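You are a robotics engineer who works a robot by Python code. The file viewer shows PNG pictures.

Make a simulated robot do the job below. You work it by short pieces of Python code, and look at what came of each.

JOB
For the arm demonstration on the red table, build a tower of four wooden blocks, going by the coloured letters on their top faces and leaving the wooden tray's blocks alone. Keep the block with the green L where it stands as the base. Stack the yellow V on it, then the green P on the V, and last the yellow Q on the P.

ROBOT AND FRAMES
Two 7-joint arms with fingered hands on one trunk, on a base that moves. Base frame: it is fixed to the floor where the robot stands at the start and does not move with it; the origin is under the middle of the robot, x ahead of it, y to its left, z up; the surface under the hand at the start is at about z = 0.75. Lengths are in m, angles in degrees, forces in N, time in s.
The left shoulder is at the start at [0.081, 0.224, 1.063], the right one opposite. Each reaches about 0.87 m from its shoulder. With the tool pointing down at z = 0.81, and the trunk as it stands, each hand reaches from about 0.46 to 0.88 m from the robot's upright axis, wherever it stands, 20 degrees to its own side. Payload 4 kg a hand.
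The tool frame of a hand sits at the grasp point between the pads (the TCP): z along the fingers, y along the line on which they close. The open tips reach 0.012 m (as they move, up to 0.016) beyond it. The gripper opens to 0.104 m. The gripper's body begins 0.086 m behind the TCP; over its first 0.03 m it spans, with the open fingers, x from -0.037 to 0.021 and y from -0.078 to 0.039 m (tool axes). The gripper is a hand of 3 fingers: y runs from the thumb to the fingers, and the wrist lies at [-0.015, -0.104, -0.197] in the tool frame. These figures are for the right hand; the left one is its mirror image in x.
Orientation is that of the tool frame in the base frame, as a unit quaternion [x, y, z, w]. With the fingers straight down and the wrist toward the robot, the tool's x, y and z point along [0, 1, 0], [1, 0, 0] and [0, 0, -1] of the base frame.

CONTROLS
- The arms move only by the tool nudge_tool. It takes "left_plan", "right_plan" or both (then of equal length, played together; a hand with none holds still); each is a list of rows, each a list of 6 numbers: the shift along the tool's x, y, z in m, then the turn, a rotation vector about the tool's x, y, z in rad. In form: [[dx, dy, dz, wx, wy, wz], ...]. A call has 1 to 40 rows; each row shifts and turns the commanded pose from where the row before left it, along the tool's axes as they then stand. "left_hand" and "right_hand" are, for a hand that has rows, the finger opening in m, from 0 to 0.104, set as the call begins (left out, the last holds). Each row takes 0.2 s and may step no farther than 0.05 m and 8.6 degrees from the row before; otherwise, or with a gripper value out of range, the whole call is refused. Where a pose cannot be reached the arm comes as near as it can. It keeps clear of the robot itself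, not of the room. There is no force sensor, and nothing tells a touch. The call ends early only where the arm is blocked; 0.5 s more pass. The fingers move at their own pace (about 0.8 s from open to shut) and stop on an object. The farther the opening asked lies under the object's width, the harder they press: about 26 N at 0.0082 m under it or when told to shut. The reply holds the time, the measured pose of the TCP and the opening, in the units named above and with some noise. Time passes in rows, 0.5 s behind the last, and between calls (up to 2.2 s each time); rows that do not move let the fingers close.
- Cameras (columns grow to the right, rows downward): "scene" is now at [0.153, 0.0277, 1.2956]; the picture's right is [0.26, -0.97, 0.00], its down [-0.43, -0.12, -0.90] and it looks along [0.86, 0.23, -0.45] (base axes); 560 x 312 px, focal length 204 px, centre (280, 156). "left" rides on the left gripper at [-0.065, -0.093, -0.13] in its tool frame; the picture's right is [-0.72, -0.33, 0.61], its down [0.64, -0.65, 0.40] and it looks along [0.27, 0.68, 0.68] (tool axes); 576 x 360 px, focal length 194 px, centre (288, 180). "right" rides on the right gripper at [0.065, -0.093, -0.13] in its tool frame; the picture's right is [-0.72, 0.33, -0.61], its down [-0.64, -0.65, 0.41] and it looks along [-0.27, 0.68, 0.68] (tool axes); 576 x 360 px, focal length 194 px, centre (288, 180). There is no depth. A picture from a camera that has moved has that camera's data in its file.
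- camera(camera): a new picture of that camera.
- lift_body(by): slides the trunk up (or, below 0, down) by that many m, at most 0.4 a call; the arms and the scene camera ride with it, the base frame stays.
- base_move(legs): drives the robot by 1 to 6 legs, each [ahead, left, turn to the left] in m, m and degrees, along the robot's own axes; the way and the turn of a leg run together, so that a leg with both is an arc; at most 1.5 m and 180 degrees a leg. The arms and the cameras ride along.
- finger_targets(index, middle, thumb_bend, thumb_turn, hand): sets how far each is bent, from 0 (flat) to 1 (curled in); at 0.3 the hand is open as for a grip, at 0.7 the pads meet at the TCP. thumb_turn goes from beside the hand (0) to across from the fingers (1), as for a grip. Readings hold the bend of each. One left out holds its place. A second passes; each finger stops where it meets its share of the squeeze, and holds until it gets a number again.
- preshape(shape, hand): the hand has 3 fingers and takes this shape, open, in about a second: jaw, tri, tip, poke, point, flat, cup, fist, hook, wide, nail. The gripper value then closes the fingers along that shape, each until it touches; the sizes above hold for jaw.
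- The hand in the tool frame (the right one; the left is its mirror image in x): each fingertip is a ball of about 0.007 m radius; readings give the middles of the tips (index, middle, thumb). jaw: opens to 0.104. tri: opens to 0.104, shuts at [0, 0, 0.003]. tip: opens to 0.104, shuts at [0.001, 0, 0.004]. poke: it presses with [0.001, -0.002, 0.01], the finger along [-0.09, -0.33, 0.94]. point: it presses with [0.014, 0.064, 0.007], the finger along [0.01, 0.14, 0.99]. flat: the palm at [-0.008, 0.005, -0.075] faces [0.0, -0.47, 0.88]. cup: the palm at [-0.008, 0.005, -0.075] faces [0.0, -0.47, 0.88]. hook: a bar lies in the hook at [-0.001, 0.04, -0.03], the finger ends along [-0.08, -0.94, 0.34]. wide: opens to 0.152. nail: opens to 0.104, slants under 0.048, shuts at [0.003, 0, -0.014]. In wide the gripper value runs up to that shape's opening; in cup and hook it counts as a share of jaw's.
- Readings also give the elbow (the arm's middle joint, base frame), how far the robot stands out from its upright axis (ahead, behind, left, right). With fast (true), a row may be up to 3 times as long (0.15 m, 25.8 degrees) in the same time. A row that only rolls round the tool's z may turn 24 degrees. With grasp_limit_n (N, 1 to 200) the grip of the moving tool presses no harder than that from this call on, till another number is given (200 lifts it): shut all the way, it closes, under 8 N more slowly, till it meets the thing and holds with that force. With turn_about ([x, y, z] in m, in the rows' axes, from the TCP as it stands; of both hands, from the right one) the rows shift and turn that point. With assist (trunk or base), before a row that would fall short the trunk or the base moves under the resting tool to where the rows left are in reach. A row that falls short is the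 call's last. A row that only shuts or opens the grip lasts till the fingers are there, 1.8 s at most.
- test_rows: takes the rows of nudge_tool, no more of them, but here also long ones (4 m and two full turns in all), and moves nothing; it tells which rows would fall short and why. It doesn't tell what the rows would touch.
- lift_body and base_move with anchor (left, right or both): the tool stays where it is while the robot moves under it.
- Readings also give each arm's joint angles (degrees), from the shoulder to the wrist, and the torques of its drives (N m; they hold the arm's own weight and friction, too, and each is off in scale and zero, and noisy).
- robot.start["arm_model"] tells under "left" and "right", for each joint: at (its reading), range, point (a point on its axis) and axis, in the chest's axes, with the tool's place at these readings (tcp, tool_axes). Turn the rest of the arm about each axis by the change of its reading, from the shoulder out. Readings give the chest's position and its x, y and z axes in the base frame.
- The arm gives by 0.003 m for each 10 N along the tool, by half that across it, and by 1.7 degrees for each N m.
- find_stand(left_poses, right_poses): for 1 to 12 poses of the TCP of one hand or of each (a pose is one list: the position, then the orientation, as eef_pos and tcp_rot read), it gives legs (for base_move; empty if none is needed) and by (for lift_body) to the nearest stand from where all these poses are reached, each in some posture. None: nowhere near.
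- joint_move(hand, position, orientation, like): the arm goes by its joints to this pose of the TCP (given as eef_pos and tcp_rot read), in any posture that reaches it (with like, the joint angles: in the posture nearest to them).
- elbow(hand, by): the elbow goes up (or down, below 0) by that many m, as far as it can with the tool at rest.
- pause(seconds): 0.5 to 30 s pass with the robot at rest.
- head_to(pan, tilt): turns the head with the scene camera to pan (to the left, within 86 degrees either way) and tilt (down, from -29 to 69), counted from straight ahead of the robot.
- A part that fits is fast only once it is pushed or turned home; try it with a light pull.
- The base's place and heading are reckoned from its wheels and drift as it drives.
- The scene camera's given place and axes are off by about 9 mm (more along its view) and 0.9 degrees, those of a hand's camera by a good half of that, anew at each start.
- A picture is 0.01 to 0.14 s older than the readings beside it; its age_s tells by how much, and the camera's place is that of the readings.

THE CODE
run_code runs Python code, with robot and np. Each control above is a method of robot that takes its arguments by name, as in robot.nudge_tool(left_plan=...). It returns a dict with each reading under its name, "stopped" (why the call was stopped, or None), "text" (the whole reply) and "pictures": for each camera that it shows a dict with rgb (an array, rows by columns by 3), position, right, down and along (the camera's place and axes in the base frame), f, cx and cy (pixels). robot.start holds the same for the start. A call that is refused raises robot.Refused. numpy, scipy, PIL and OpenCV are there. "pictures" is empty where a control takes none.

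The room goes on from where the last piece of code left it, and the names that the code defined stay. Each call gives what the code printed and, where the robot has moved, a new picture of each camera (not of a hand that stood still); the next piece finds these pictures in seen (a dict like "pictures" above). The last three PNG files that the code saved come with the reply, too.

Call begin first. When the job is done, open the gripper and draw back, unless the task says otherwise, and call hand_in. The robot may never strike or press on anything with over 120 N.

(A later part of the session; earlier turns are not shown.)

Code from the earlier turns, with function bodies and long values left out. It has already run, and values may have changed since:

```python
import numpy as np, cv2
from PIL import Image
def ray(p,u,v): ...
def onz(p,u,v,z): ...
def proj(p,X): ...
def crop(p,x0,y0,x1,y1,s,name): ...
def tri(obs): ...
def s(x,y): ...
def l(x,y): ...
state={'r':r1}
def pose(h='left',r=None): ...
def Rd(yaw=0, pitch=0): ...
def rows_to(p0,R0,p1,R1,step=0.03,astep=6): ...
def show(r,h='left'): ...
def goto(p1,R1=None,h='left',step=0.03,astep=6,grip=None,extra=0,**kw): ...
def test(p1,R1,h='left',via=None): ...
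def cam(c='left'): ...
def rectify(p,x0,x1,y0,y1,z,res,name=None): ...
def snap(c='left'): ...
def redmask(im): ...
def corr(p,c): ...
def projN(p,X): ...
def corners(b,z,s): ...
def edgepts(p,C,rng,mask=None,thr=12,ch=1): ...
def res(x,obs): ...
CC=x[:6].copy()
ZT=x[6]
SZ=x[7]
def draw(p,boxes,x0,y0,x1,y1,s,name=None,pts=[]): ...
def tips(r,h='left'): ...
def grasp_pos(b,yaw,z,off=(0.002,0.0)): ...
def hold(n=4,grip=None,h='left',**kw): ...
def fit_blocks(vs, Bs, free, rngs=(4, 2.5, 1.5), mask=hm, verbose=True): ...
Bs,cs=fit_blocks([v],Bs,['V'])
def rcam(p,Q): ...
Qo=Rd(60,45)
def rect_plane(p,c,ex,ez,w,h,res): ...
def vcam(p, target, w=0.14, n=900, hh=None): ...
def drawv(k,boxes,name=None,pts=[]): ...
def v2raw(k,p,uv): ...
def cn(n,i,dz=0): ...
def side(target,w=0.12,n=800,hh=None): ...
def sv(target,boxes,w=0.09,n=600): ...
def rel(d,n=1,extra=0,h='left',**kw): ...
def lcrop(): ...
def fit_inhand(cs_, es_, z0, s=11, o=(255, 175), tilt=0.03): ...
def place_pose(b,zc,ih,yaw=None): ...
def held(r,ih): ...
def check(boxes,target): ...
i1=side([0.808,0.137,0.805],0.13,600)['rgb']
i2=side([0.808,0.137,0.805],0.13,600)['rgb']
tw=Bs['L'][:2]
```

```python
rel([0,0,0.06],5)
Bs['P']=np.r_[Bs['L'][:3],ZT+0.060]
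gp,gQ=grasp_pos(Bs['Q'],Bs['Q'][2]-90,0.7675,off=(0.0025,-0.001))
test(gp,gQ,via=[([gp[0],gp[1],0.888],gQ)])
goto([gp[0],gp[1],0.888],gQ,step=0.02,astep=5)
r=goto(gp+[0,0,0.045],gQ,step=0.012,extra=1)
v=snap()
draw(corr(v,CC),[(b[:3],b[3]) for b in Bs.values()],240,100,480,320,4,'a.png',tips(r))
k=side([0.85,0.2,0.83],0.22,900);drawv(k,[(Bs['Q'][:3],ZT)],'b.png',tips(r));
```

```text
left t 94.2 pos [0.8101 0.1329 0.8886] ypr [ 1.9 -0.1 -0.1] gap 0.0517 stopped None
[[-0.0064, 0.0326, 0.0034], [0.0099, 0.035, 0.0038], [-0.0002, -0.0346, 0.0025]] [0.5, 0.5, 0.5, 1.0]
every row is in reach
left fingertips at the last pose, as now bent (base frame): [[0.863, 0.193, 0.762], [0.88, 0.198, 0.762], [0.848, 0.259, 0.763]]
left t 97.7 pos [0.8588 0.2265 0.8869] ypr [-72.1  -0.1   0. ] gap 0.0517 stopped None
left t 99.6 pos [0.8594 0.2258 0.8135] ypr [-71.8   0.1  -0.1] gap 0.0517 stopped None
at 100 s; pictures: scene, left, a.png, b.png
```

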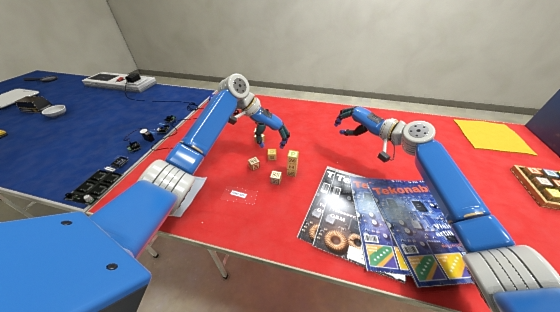

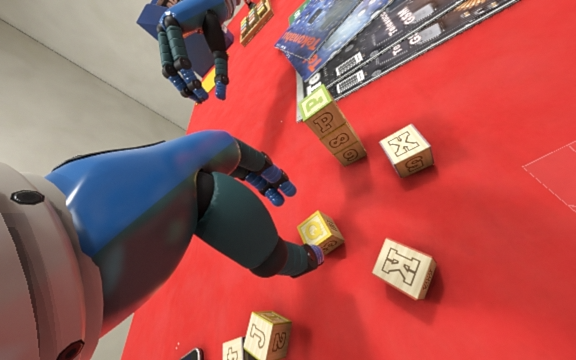

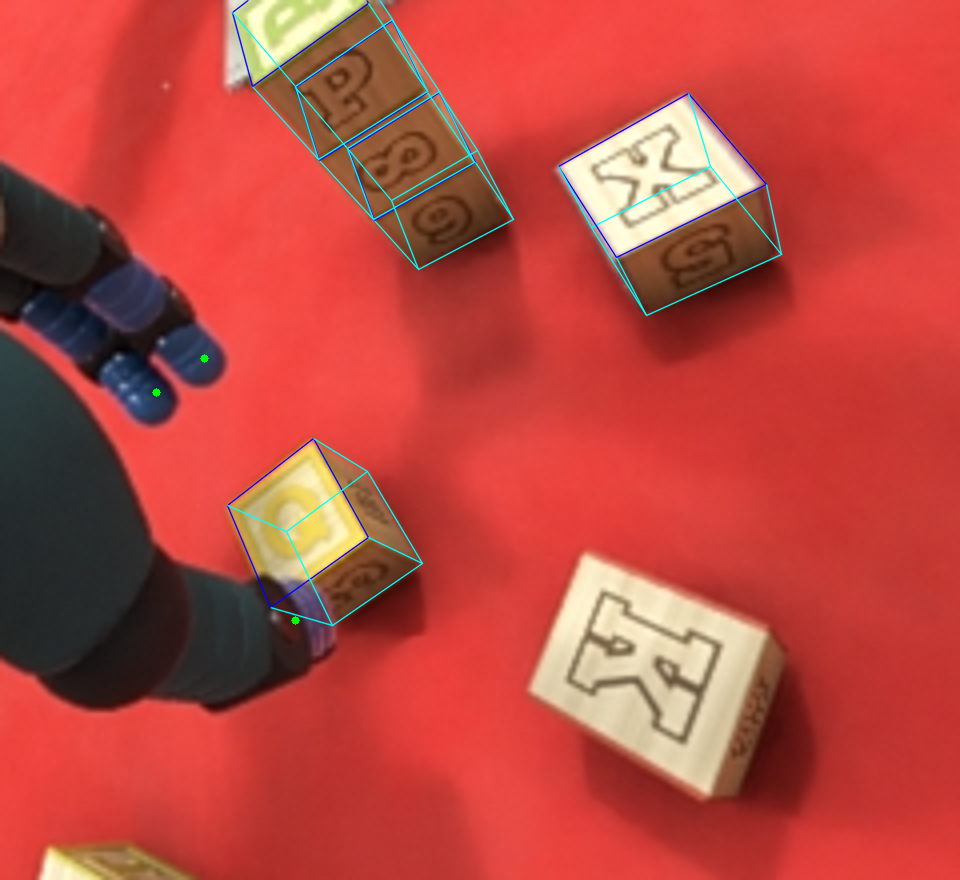

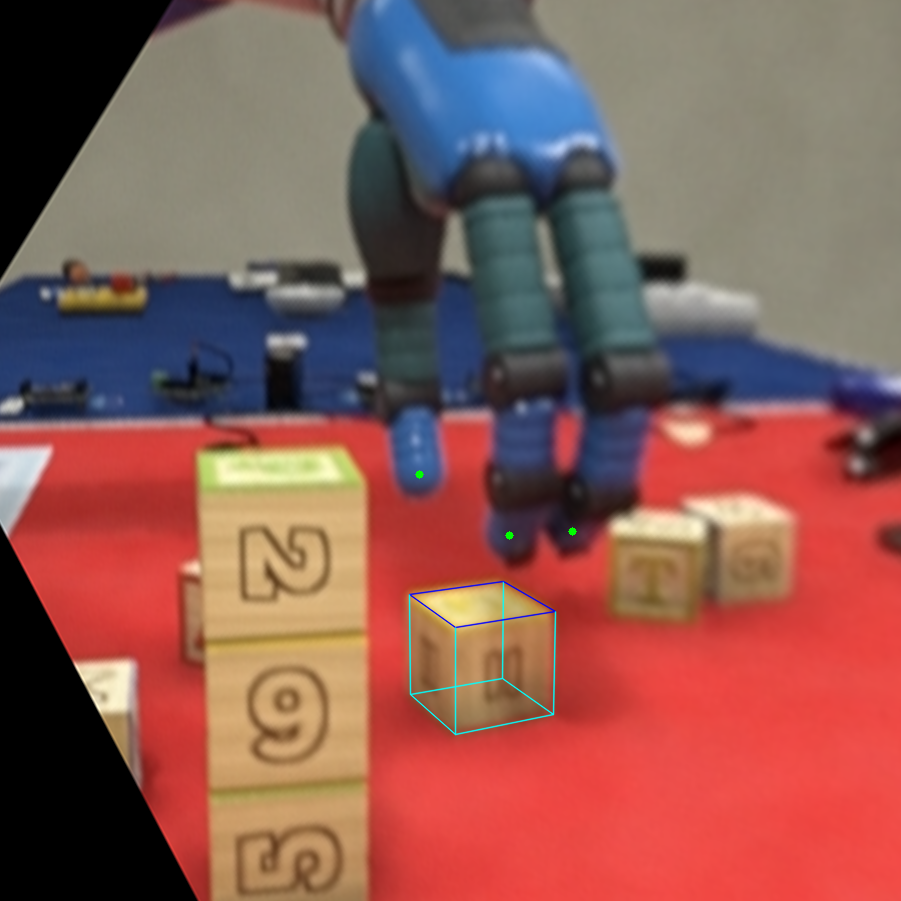

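```python
r=goto(gp-[0,0,0.0003],gQ,step=0.007,extra=2)
T=[0.862,0.228,0.78];bx=[(Bs['Q'][:3],ZT)]
ims=[sv(T,bx,0.1,450)];lv=[lcrop()]
r=hold(7,grip=0.0,grasp_limit_n=4);zg=pose()[0][2]
ims.append(sv(T,bx,0.1,450));lv.append(lcrop())
rel([0,0,0.006],2,10);ims.append(sv(T,bx,0.1,450));lv.append(lcrop())
Image.fromarray(np.vstack([np.hstack([i[:450,:450] for i in ims]),np.hstack(lv)])).save('a.png')
```

```text
left t 101.5 pos [0.8599 0.2254 0.768 ] ypr [-71.8   0.1  -0.1] gap 0.0517 stopped None
left t 104.1 pos [0.8598 0.2254 0.7681] ypr [-71.8   0.1  -0.1] gap 0.0272 stopped None
[[-0.0057, 0.0172, 0.0026], [0.0112, 0.0185, 0.0025], [-0.0001, -0.0236, 0.0027]] [0.63, 0.62, 0.58, 1.0]
left t 106.6 pos [0.8605 0.227  0.7735] ypr [-71.8   0.1  -0.1] gap 0.0272 stopped None
[[-0.0057, 0.0172, 0.0026], [0.0112, 0.0185, 0.0025], [-0.0001, -0.0236, 0.0027]] [0.63, 0.62, 0.58, 1.0]
at 107 s; pictures: scene, left, a.png
```

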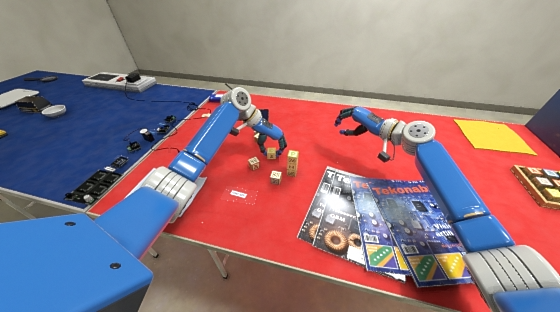

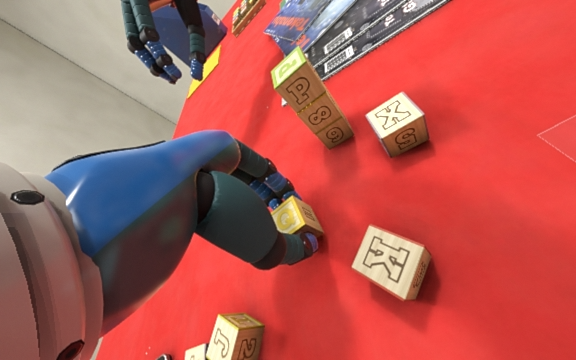

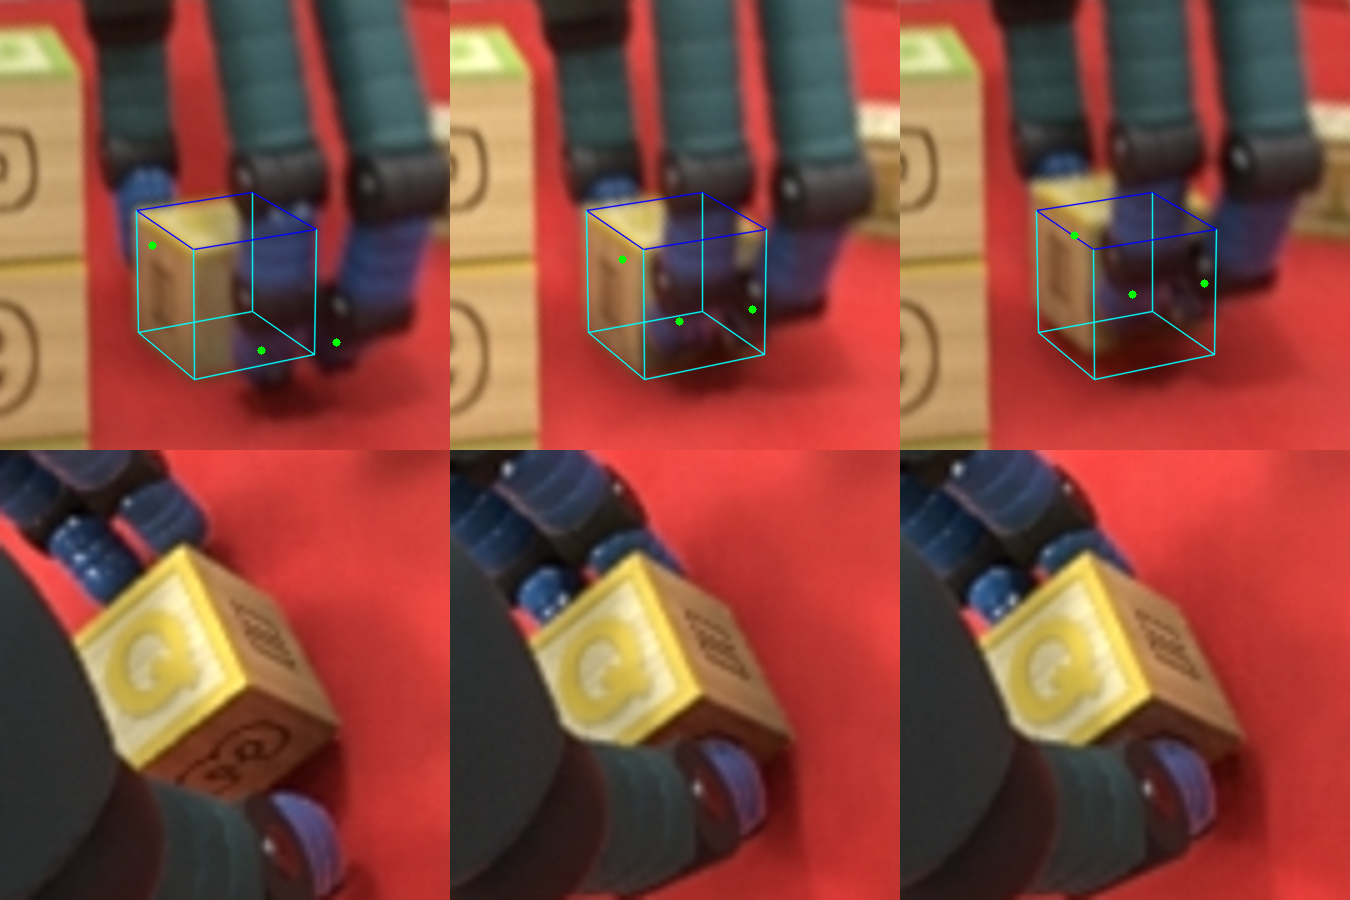

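```python
lv=[]
r=rel([0,0,0.016],4);lv.append(lcrop())
if r['left_finger_gap']>0.022:
    r=goto([0.91,0.19,0.80],gQ,step=0.007);lv.append(lcrop())
if r['left_finger_gap']>0.022:
    r=goto([0.91,0.17,0.81],Rd(2),step=0.007,astep=3);lv.append(lcrop())
print(r['left_fingertips'],r['left_bend'])
Image.fromarray(np.hstack(lv)).save('a.png')
v=snap();crop(v,255,175,345,265,11,'b.png')
```

```text
left t 107.7 pos [0.8613 0.2267 0.7906] ypr [-71.8   0.1  -0.1] gap 0.0272 stopped None
[[-0.0057, 0.0172, 0.0026], [0.0112, 0.0185, 0.0025], [-0.0001, -0.0236, 0.0027]] [0.63, 0.62, 0.58, 1.0]
left t 109.9 pos [0.9088 0.1879 0.7986] ypr [-71.9  -0.    0.5] gap 0.0272 stopped None
left t 115.3 pos [0.91   0.1718 0.8108] ypr [ 2.4 -0.3 -0.4] gap 0.0274 stopped None
[[-0.0061, 0.018, 0.0046], [0.0113, 0.0198, 0.0038], [-0.0016, -0.0236, 0.003]] [0.62, 0.61, 0.58, 1.0]
at 115 s; pictures: scene, left, a.png, b.png
```

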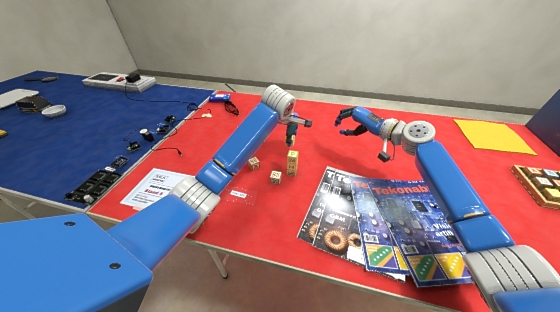

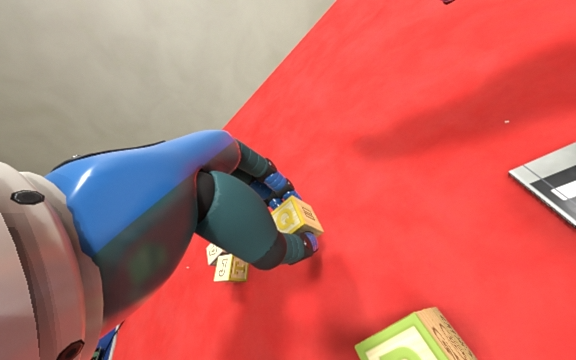

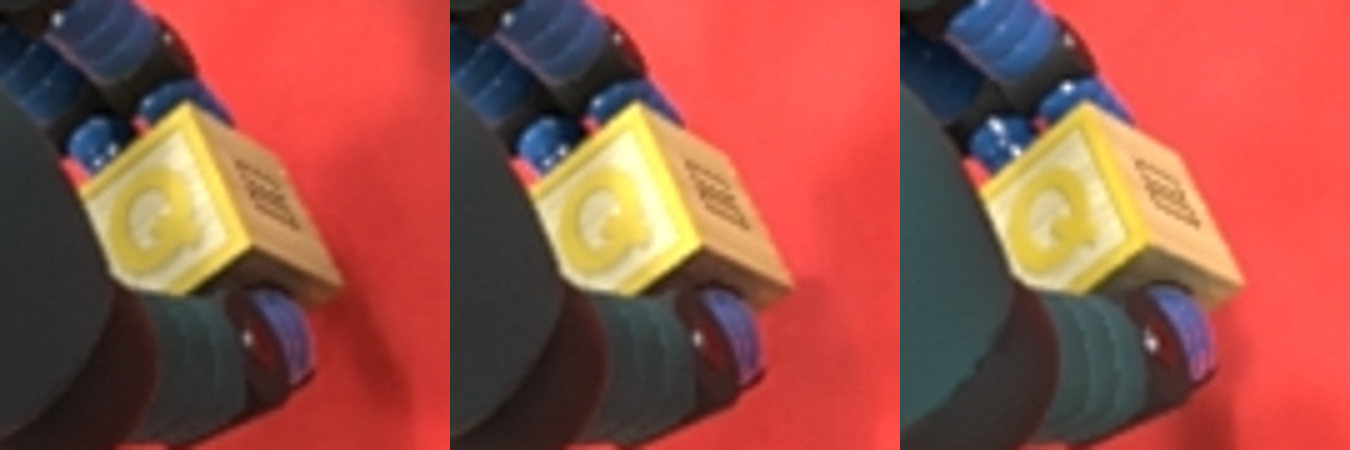

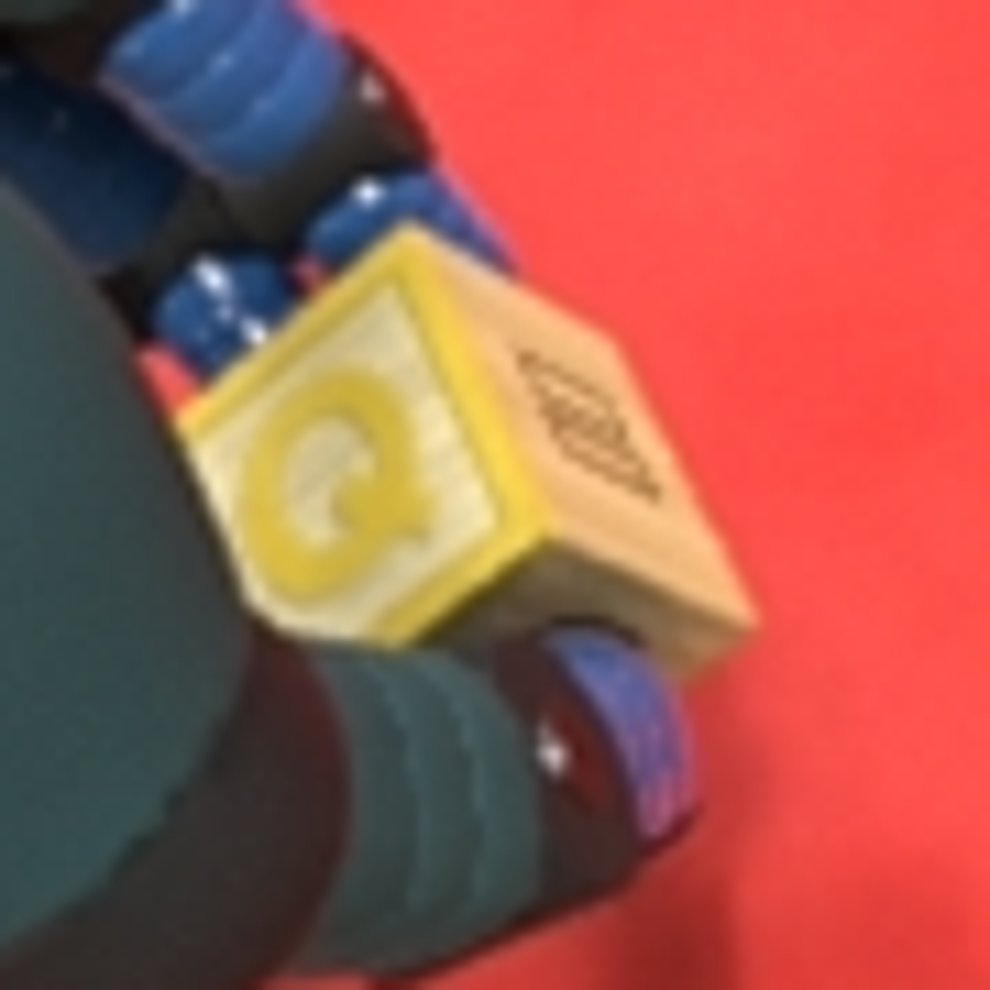

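```python
ih=fit_inhand([((-1,1,-1),(410,217)),((-1,-1,-1),(551,535)),((-1,-1,1),(761,627)),((-1,1,1),(612,337))],
 [((-1,1,-1),(1,1,-1),(178,415)),((-1,-1,-1),(1,-1,-1),(400,648)),((-1,-1,1),(1,-1,1),(682,683))],0.768-(ZT-SZ/2)+0.0008)
pp,pQ=place_pose(Bs['L'],ZT+0.060+SZ/2,ih);print(pp)
r=goto([0.895,0.145,0.84],pQ,step=0.006)
if r['left_finger_gap']>0.022:
    r=goto([0.88,0.135,pp[2]+0.012],pQ,step=0.006)
if r['left_finger_gap']>0.022:
    r=goto(pp+[0,0,0.010],pQ,step=0.007,extra=1)
TB=[(Bs[n][:3],Bs[n][3]) for n in 'LVP']
v,k=check(TB,[0.808,0.137,0.835])
```

```text
in hand [ 0.0035 -0.0025  0.0029] [-0.8 -0.3  1.3] res [-0.5  0.4  0.2 -0.2  0.5  0.2  0.1  0.   1.   0.  -0.4  0.8 -0.5 -0.2]
[0.8108318  0.13435757 0.85927288]
left t 117.3 pos [0.896  0.1442 0.8404] ypr [4.1 0.3 0.2] gap 0.0274 stopped None
left t 119.0 pos [0.878  0.1351 0.8715] ypr [ 4.6  0.2 -0.1] gap 0.0274 stopped None
left t 121.5 pos [0.8126 0.136  0.8689] ypr [4.6 0.  0.2] gap 0.0276 stopped None
held [0.8098 0.1393 3.3417 0.8808]
at 122 s; pictures: scene, left, a.png, b.png
```

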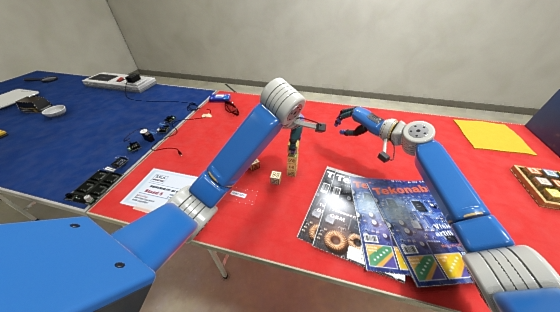

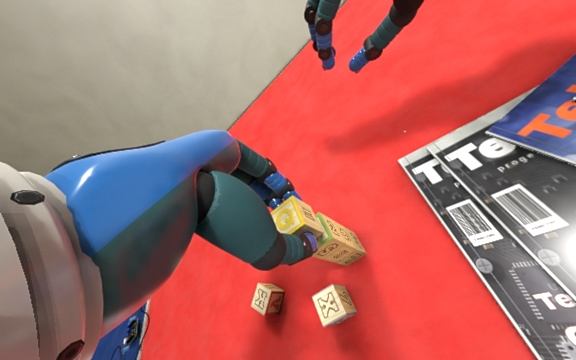

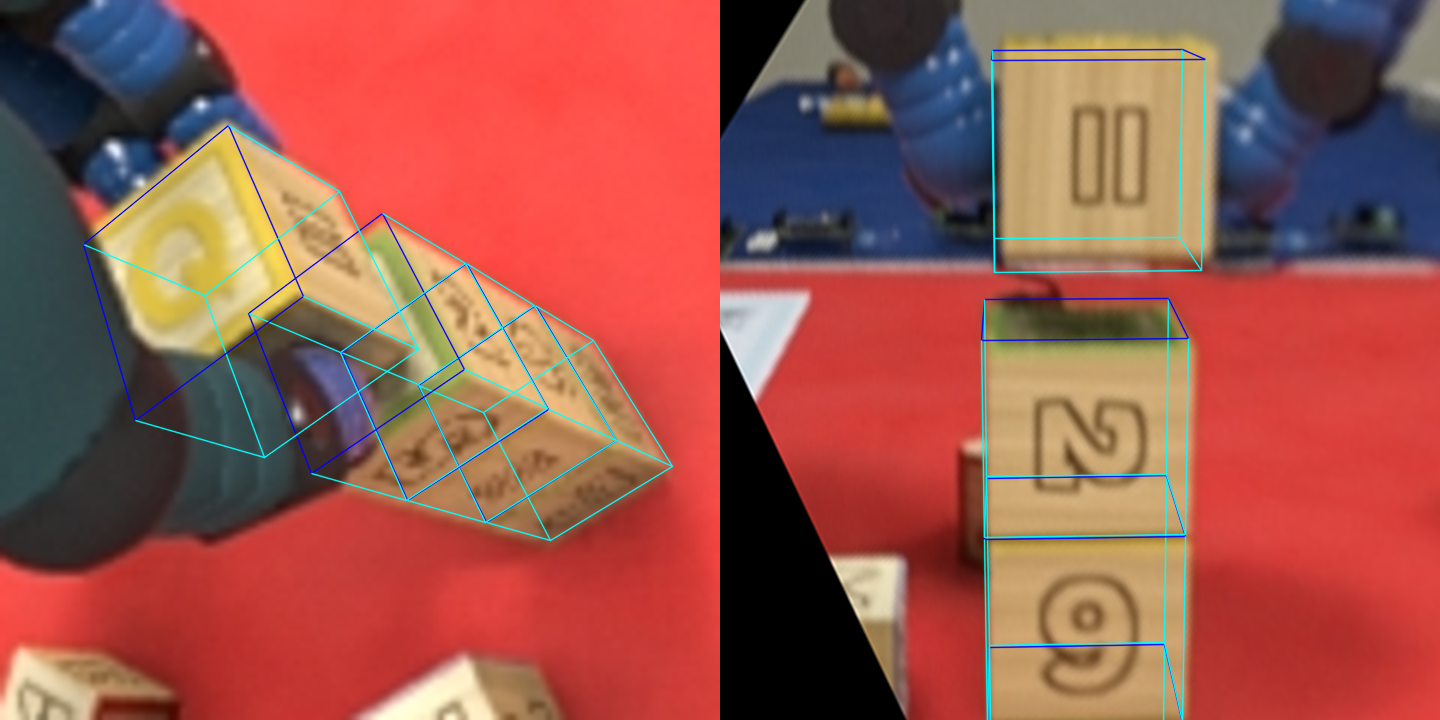

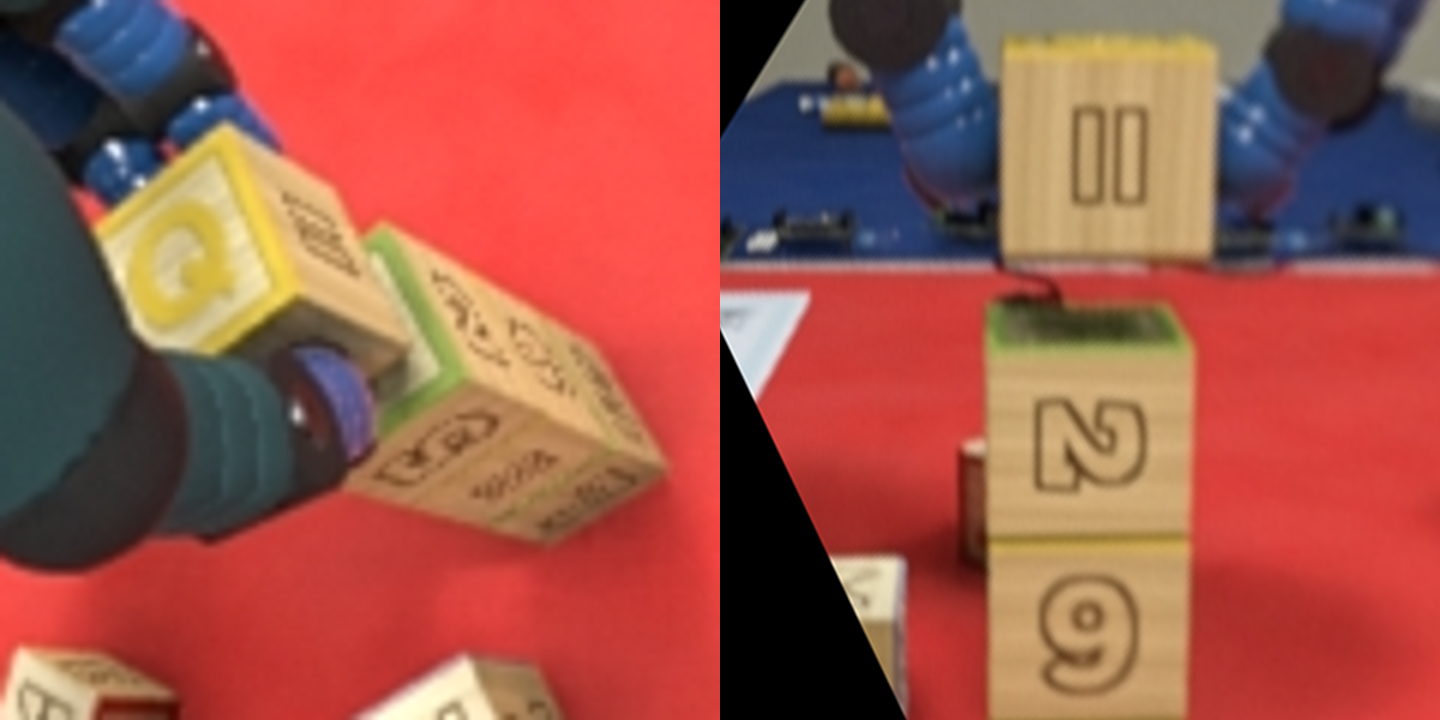

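```python
rel([-0.0023,-0.0014,0],1)
r=rel([0,0,-0.008],3,1)
v,k=check(TB,[0.808,0.137,0.835])
```

```text
left t 122.1 pos [0.8113 0.1339 0.8695] ypr [4.6 0.  0.2] gap 0.0276 stopped None
[[-0.0064, 0.0167, 0.0036], [0.0109, 0.0184, 0.0029], [0.0011, -0.0243, 0.0029]] [0.62, 0.62, 0.57, 1.0]
left t 123.1 pos [0.8109 0.133  0.8609] ypr [4.6 0.1 0.1] gap 0.0282 stopped None
[[-0.0064, 0.0167, 0.0036], [0.0109, 0.0184, 0.0029], [-0.0008, -0.0241, 0.0026]] [0.62, 0.62, 0.57, 1.0]
held [0.8081 0.1363 3.3429 0.8728]
at 123 s; pictures: scene, left, a.png, b.png
```

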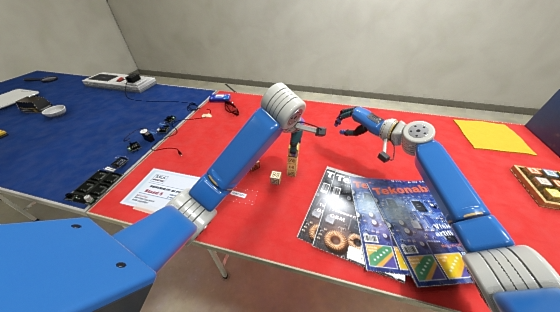

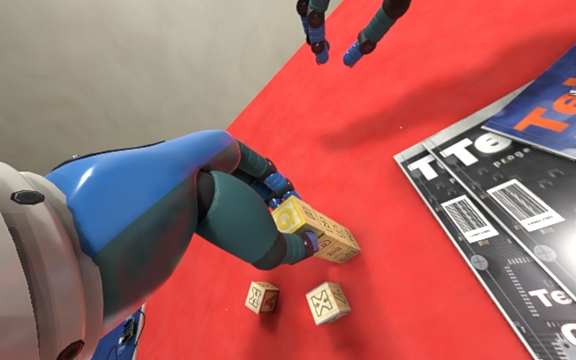

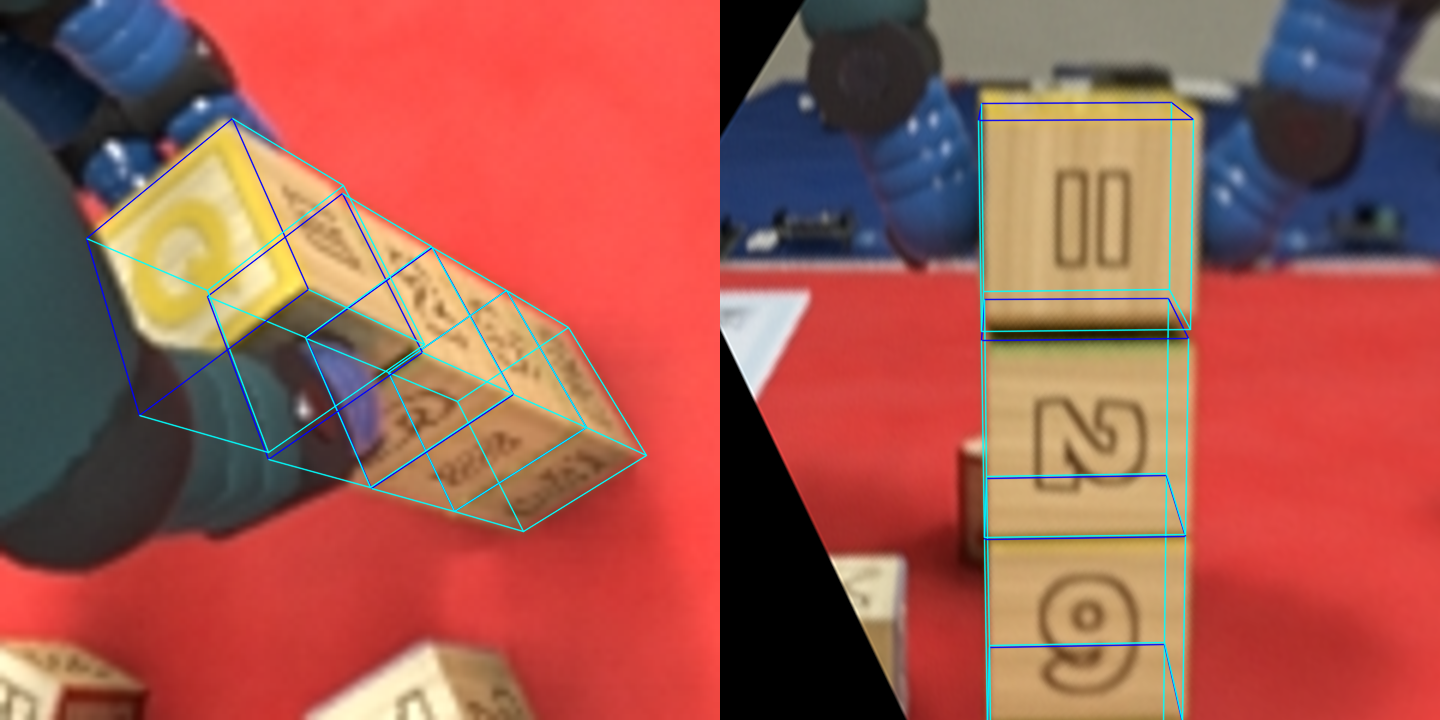

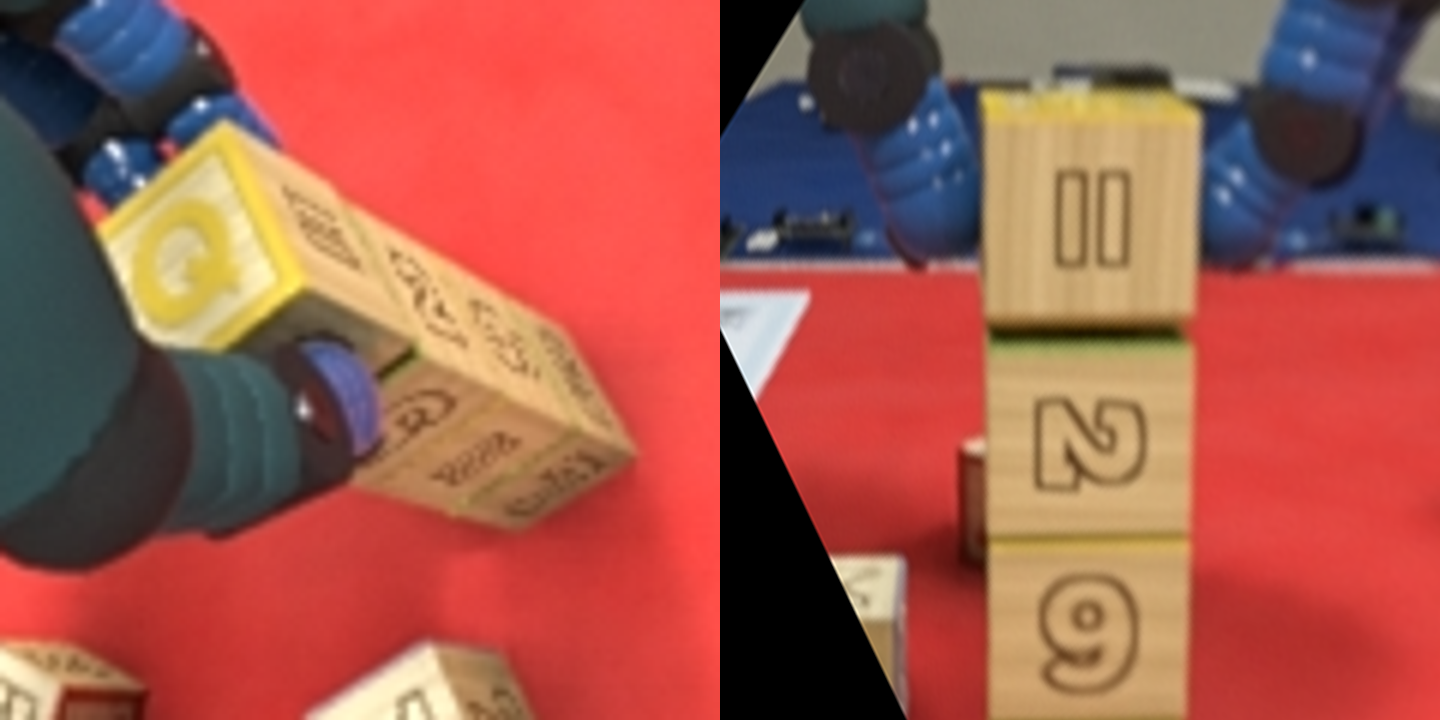

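```python
r=rel([0,0.0004,-0.0024],3,1)
v,k=check(TB,[0.808,0.137,0.835])
```

```text
left t 124.0 pos [0.8099 0.1343 0.8577] ypr [4.6 0.1 0.1] gap 0.0278 stopped None
[[-0.0064, 0.0167, 0.0036], [0.0119, 0.0194, 0.0038], [0.0004, -0.0236, 0.0027]] [0.62, 0.61, 0.57, 1.0]
held [0.8071 0.1376 3.3429 0.8696]
at 124 s; pictures: scene, a.png, b.png
```

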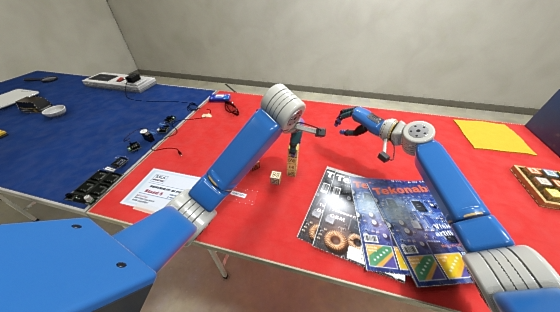

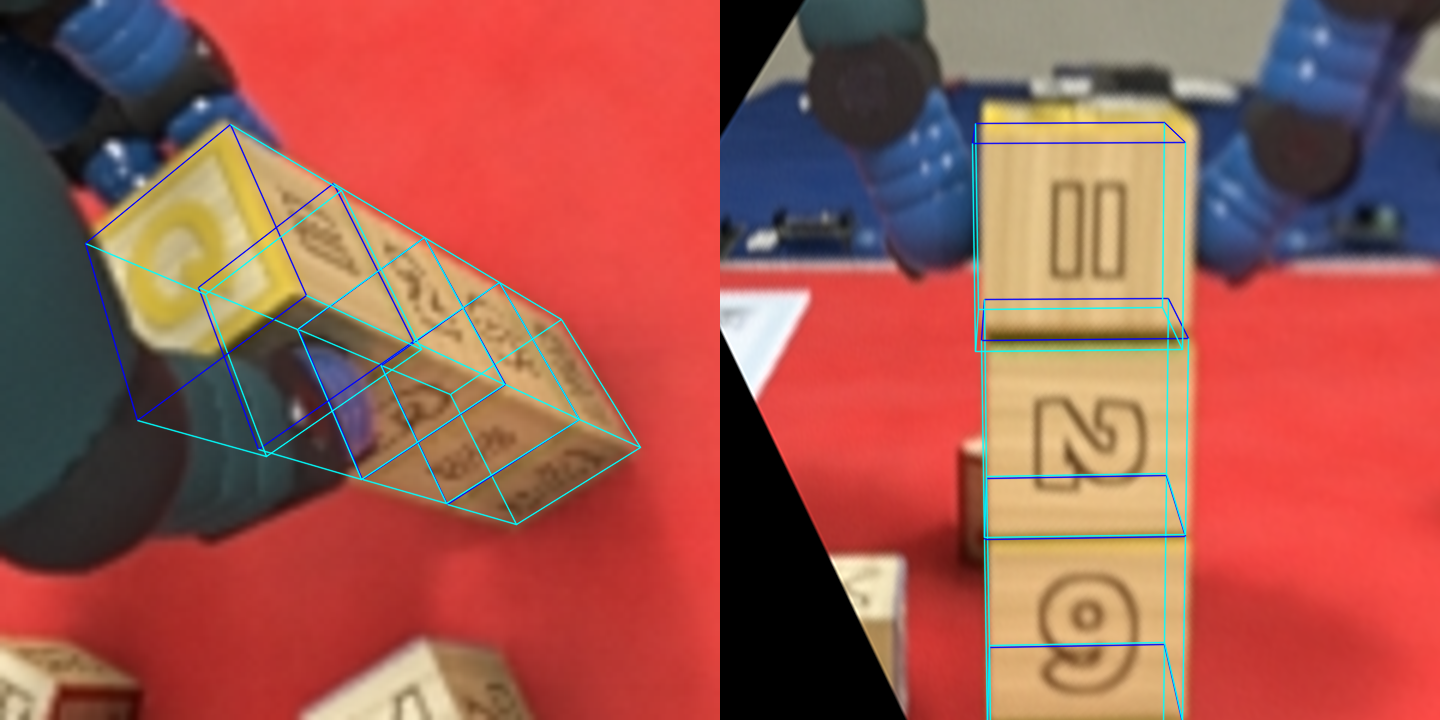

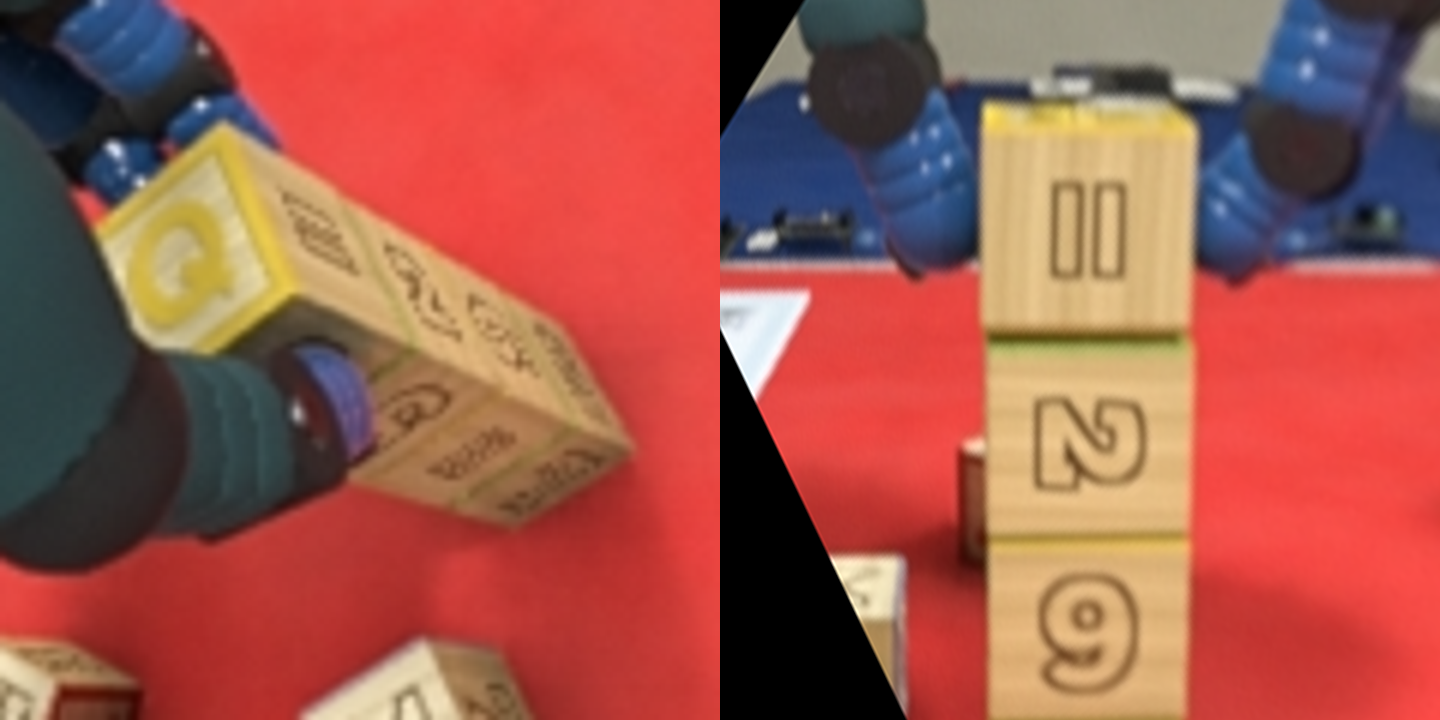

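```python
r=rel([0.0002,0,-0.0009],2,1)
v,k=check(TB,[0.808,0.137,0.835])
import os; os.remove('a.png')
```

```text
left t 124.8 pos [0.8112 0.1339 0.8575] ypr [4.6 0.1 0.1] gap 0.0278 stopped None
[[-0.0064, 0.0167, 0.0036], [0.0119, 0.0194, 0.0038], [0.0004, -0.0236, 0.0027]] [0.62, 0.61, 0.57, 1.0]
held [0.8084 0.1372 3.3429 0.8694]
at 125 s; pictures: scene, b.png
```

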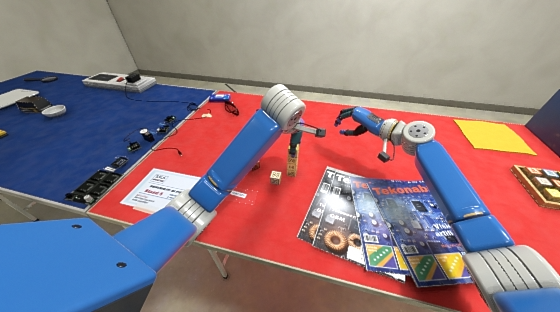

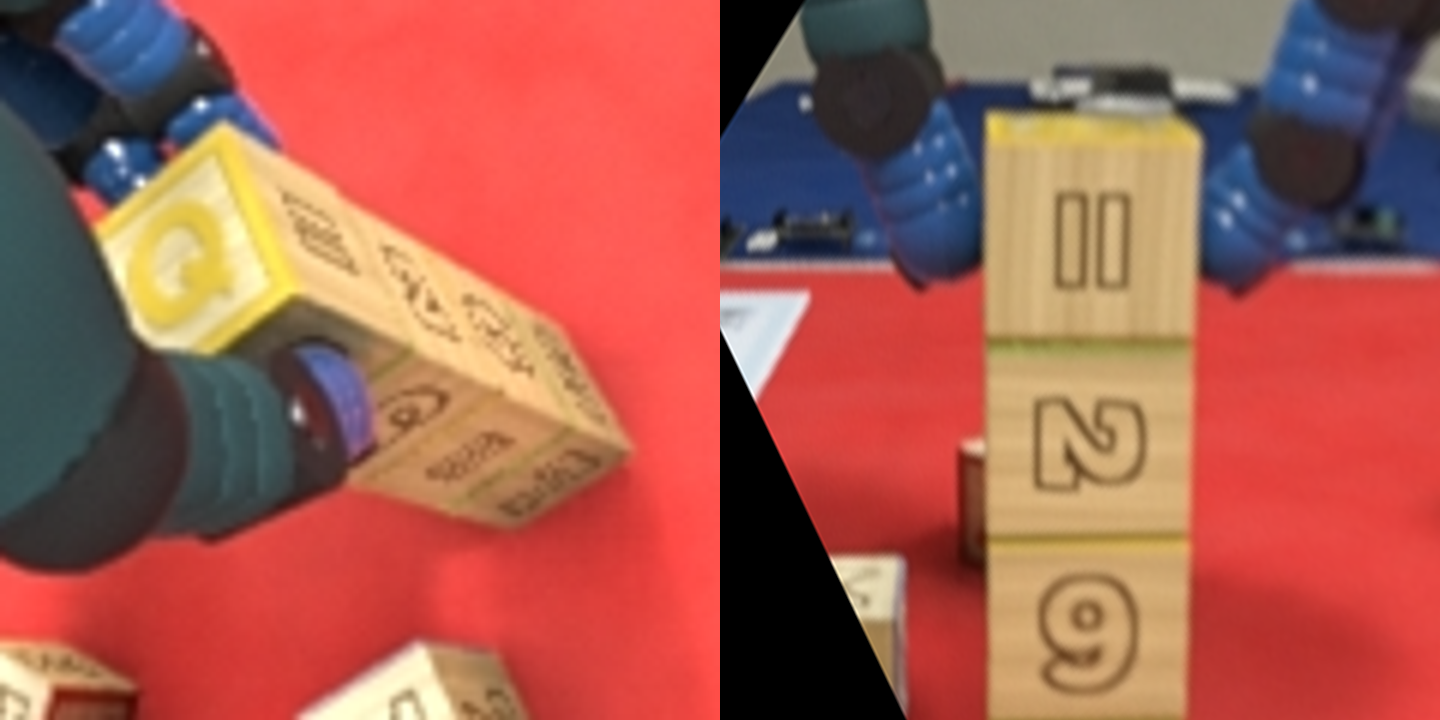

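```python
hold(3,grip=0.037);i1=side([0.808,0.137,0.815],0.16,650)['rgb']
hold(4,grip=0.065);i2=side([0.808,0.137,0.815],0.16,650)['rgb']
Image.fromarray(np.hstack([i1,i2])).save('a.png')
```

```text
left t 126.2 pos [0.8111 0.1338 0.8576] ypr [4.6 0.1 0.1] gap 0.0377 stopped None
[[-0.0063, 0.0248, 0.0041], [0.012, 0.0252, 0.0037], [0.0001, -0.0266, 0.0037]] [0.56, 0.56, 0.55, 1.0]
left t 127.6 pos [0.8111 0.1338 0.8576] ypr [4.6 0.1 0.1] gap 0.0633 stopped None
[[-0.0065, 0.0394, 0.0033], [0.0109, 0.0391, 0.0039], [0.0003, -0.0416, 0.0028]] [0.45, 0.45, 0.47, 1.0]
at 128 s; pictures: scene, left, a.png
```

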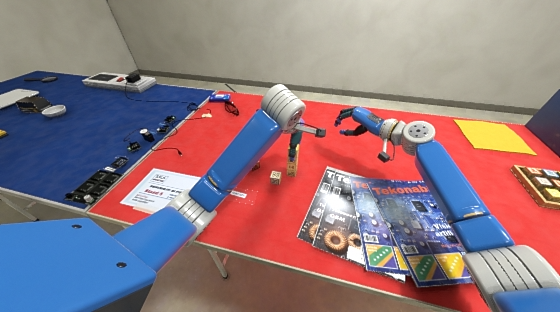

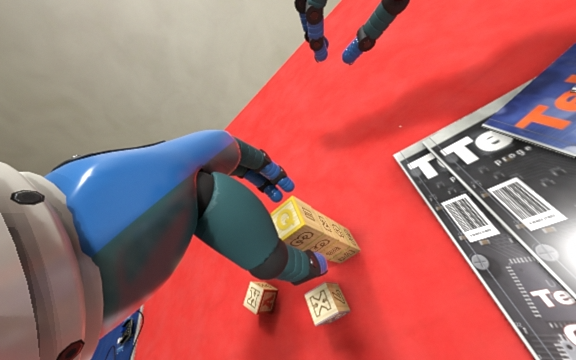

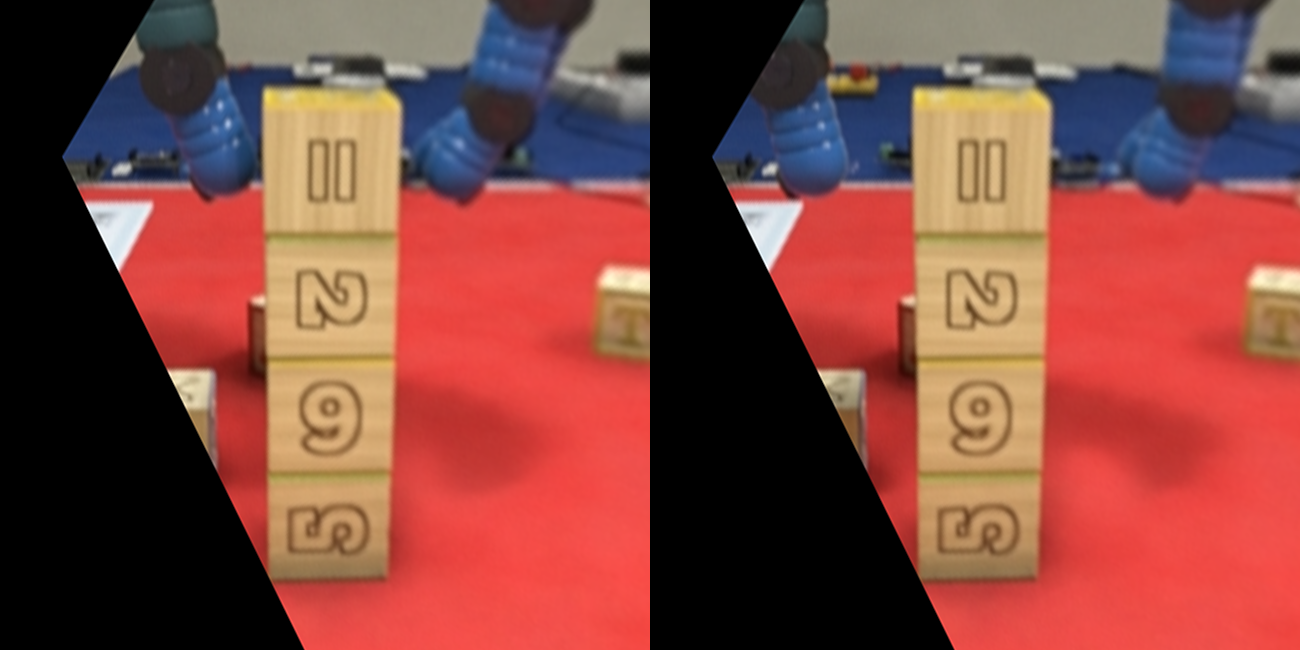

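```python
rel([0,0,0.09],7)
goto([0.72,0.33,1.01],Rd(0),grip=0.104,step=0.025)
k1=side([0.83,0.14,0.81],0.22,700)['rgb']
goto([0.92,-0.07,0.98],Qo,h='right',step=0.02)
goto([0.79,-0.15,0.99],Rd(0),h='right',grip=0.104,step=0.025,astep=5)
r=robot.pause(seconds=3);state['r']=r
v=snap();cv=corr(v,CC)
Bs['Q']=np.r_[Bs['L'][:3],ZT+0.090]
k2=vcam(cv,[0.83,0.18,0.80],0.26,700)
Image.fromarray(np.hstack([k1[:700,:700],drawv(k2,[(Bs[n][:3],Bs[n][3]) for n in 'LQX'])[:700,:700]])).save('a.png')
crop(cam('scene'),0,0,560,312,2.5,'b.png')
```

```text
left t 129.4 pos [0.8099 0.134  0.9474] ypr [4.8 0.1 0.1] gap 0.0633 stopped None
[[-0.0065, 0.0394, 0.0033], [0.0109, 0.0391, 0.0039], [0.0003, -0.0416, 0.0028]] [0.45, 0.45, 0.46, 1.0]
left t 132.3 pos [0.7207 0.3303 1.0082] ypr [-0.1 -0.3  0.2] gap 0.099 stopped None
right t 134.2 pos [ 0.9187 -0.0685  0.9825] ypr [ 67.7 -20.7  40.9] gap 0.014 stopped None
right t 137.8 pos [ 0.7899 -0.1512  0.9891] ypr [-0.3  0.3  0. ] gap 0.0976 stopped None
at 143 s; pictures: scene, right, left, a.png, b.png
```

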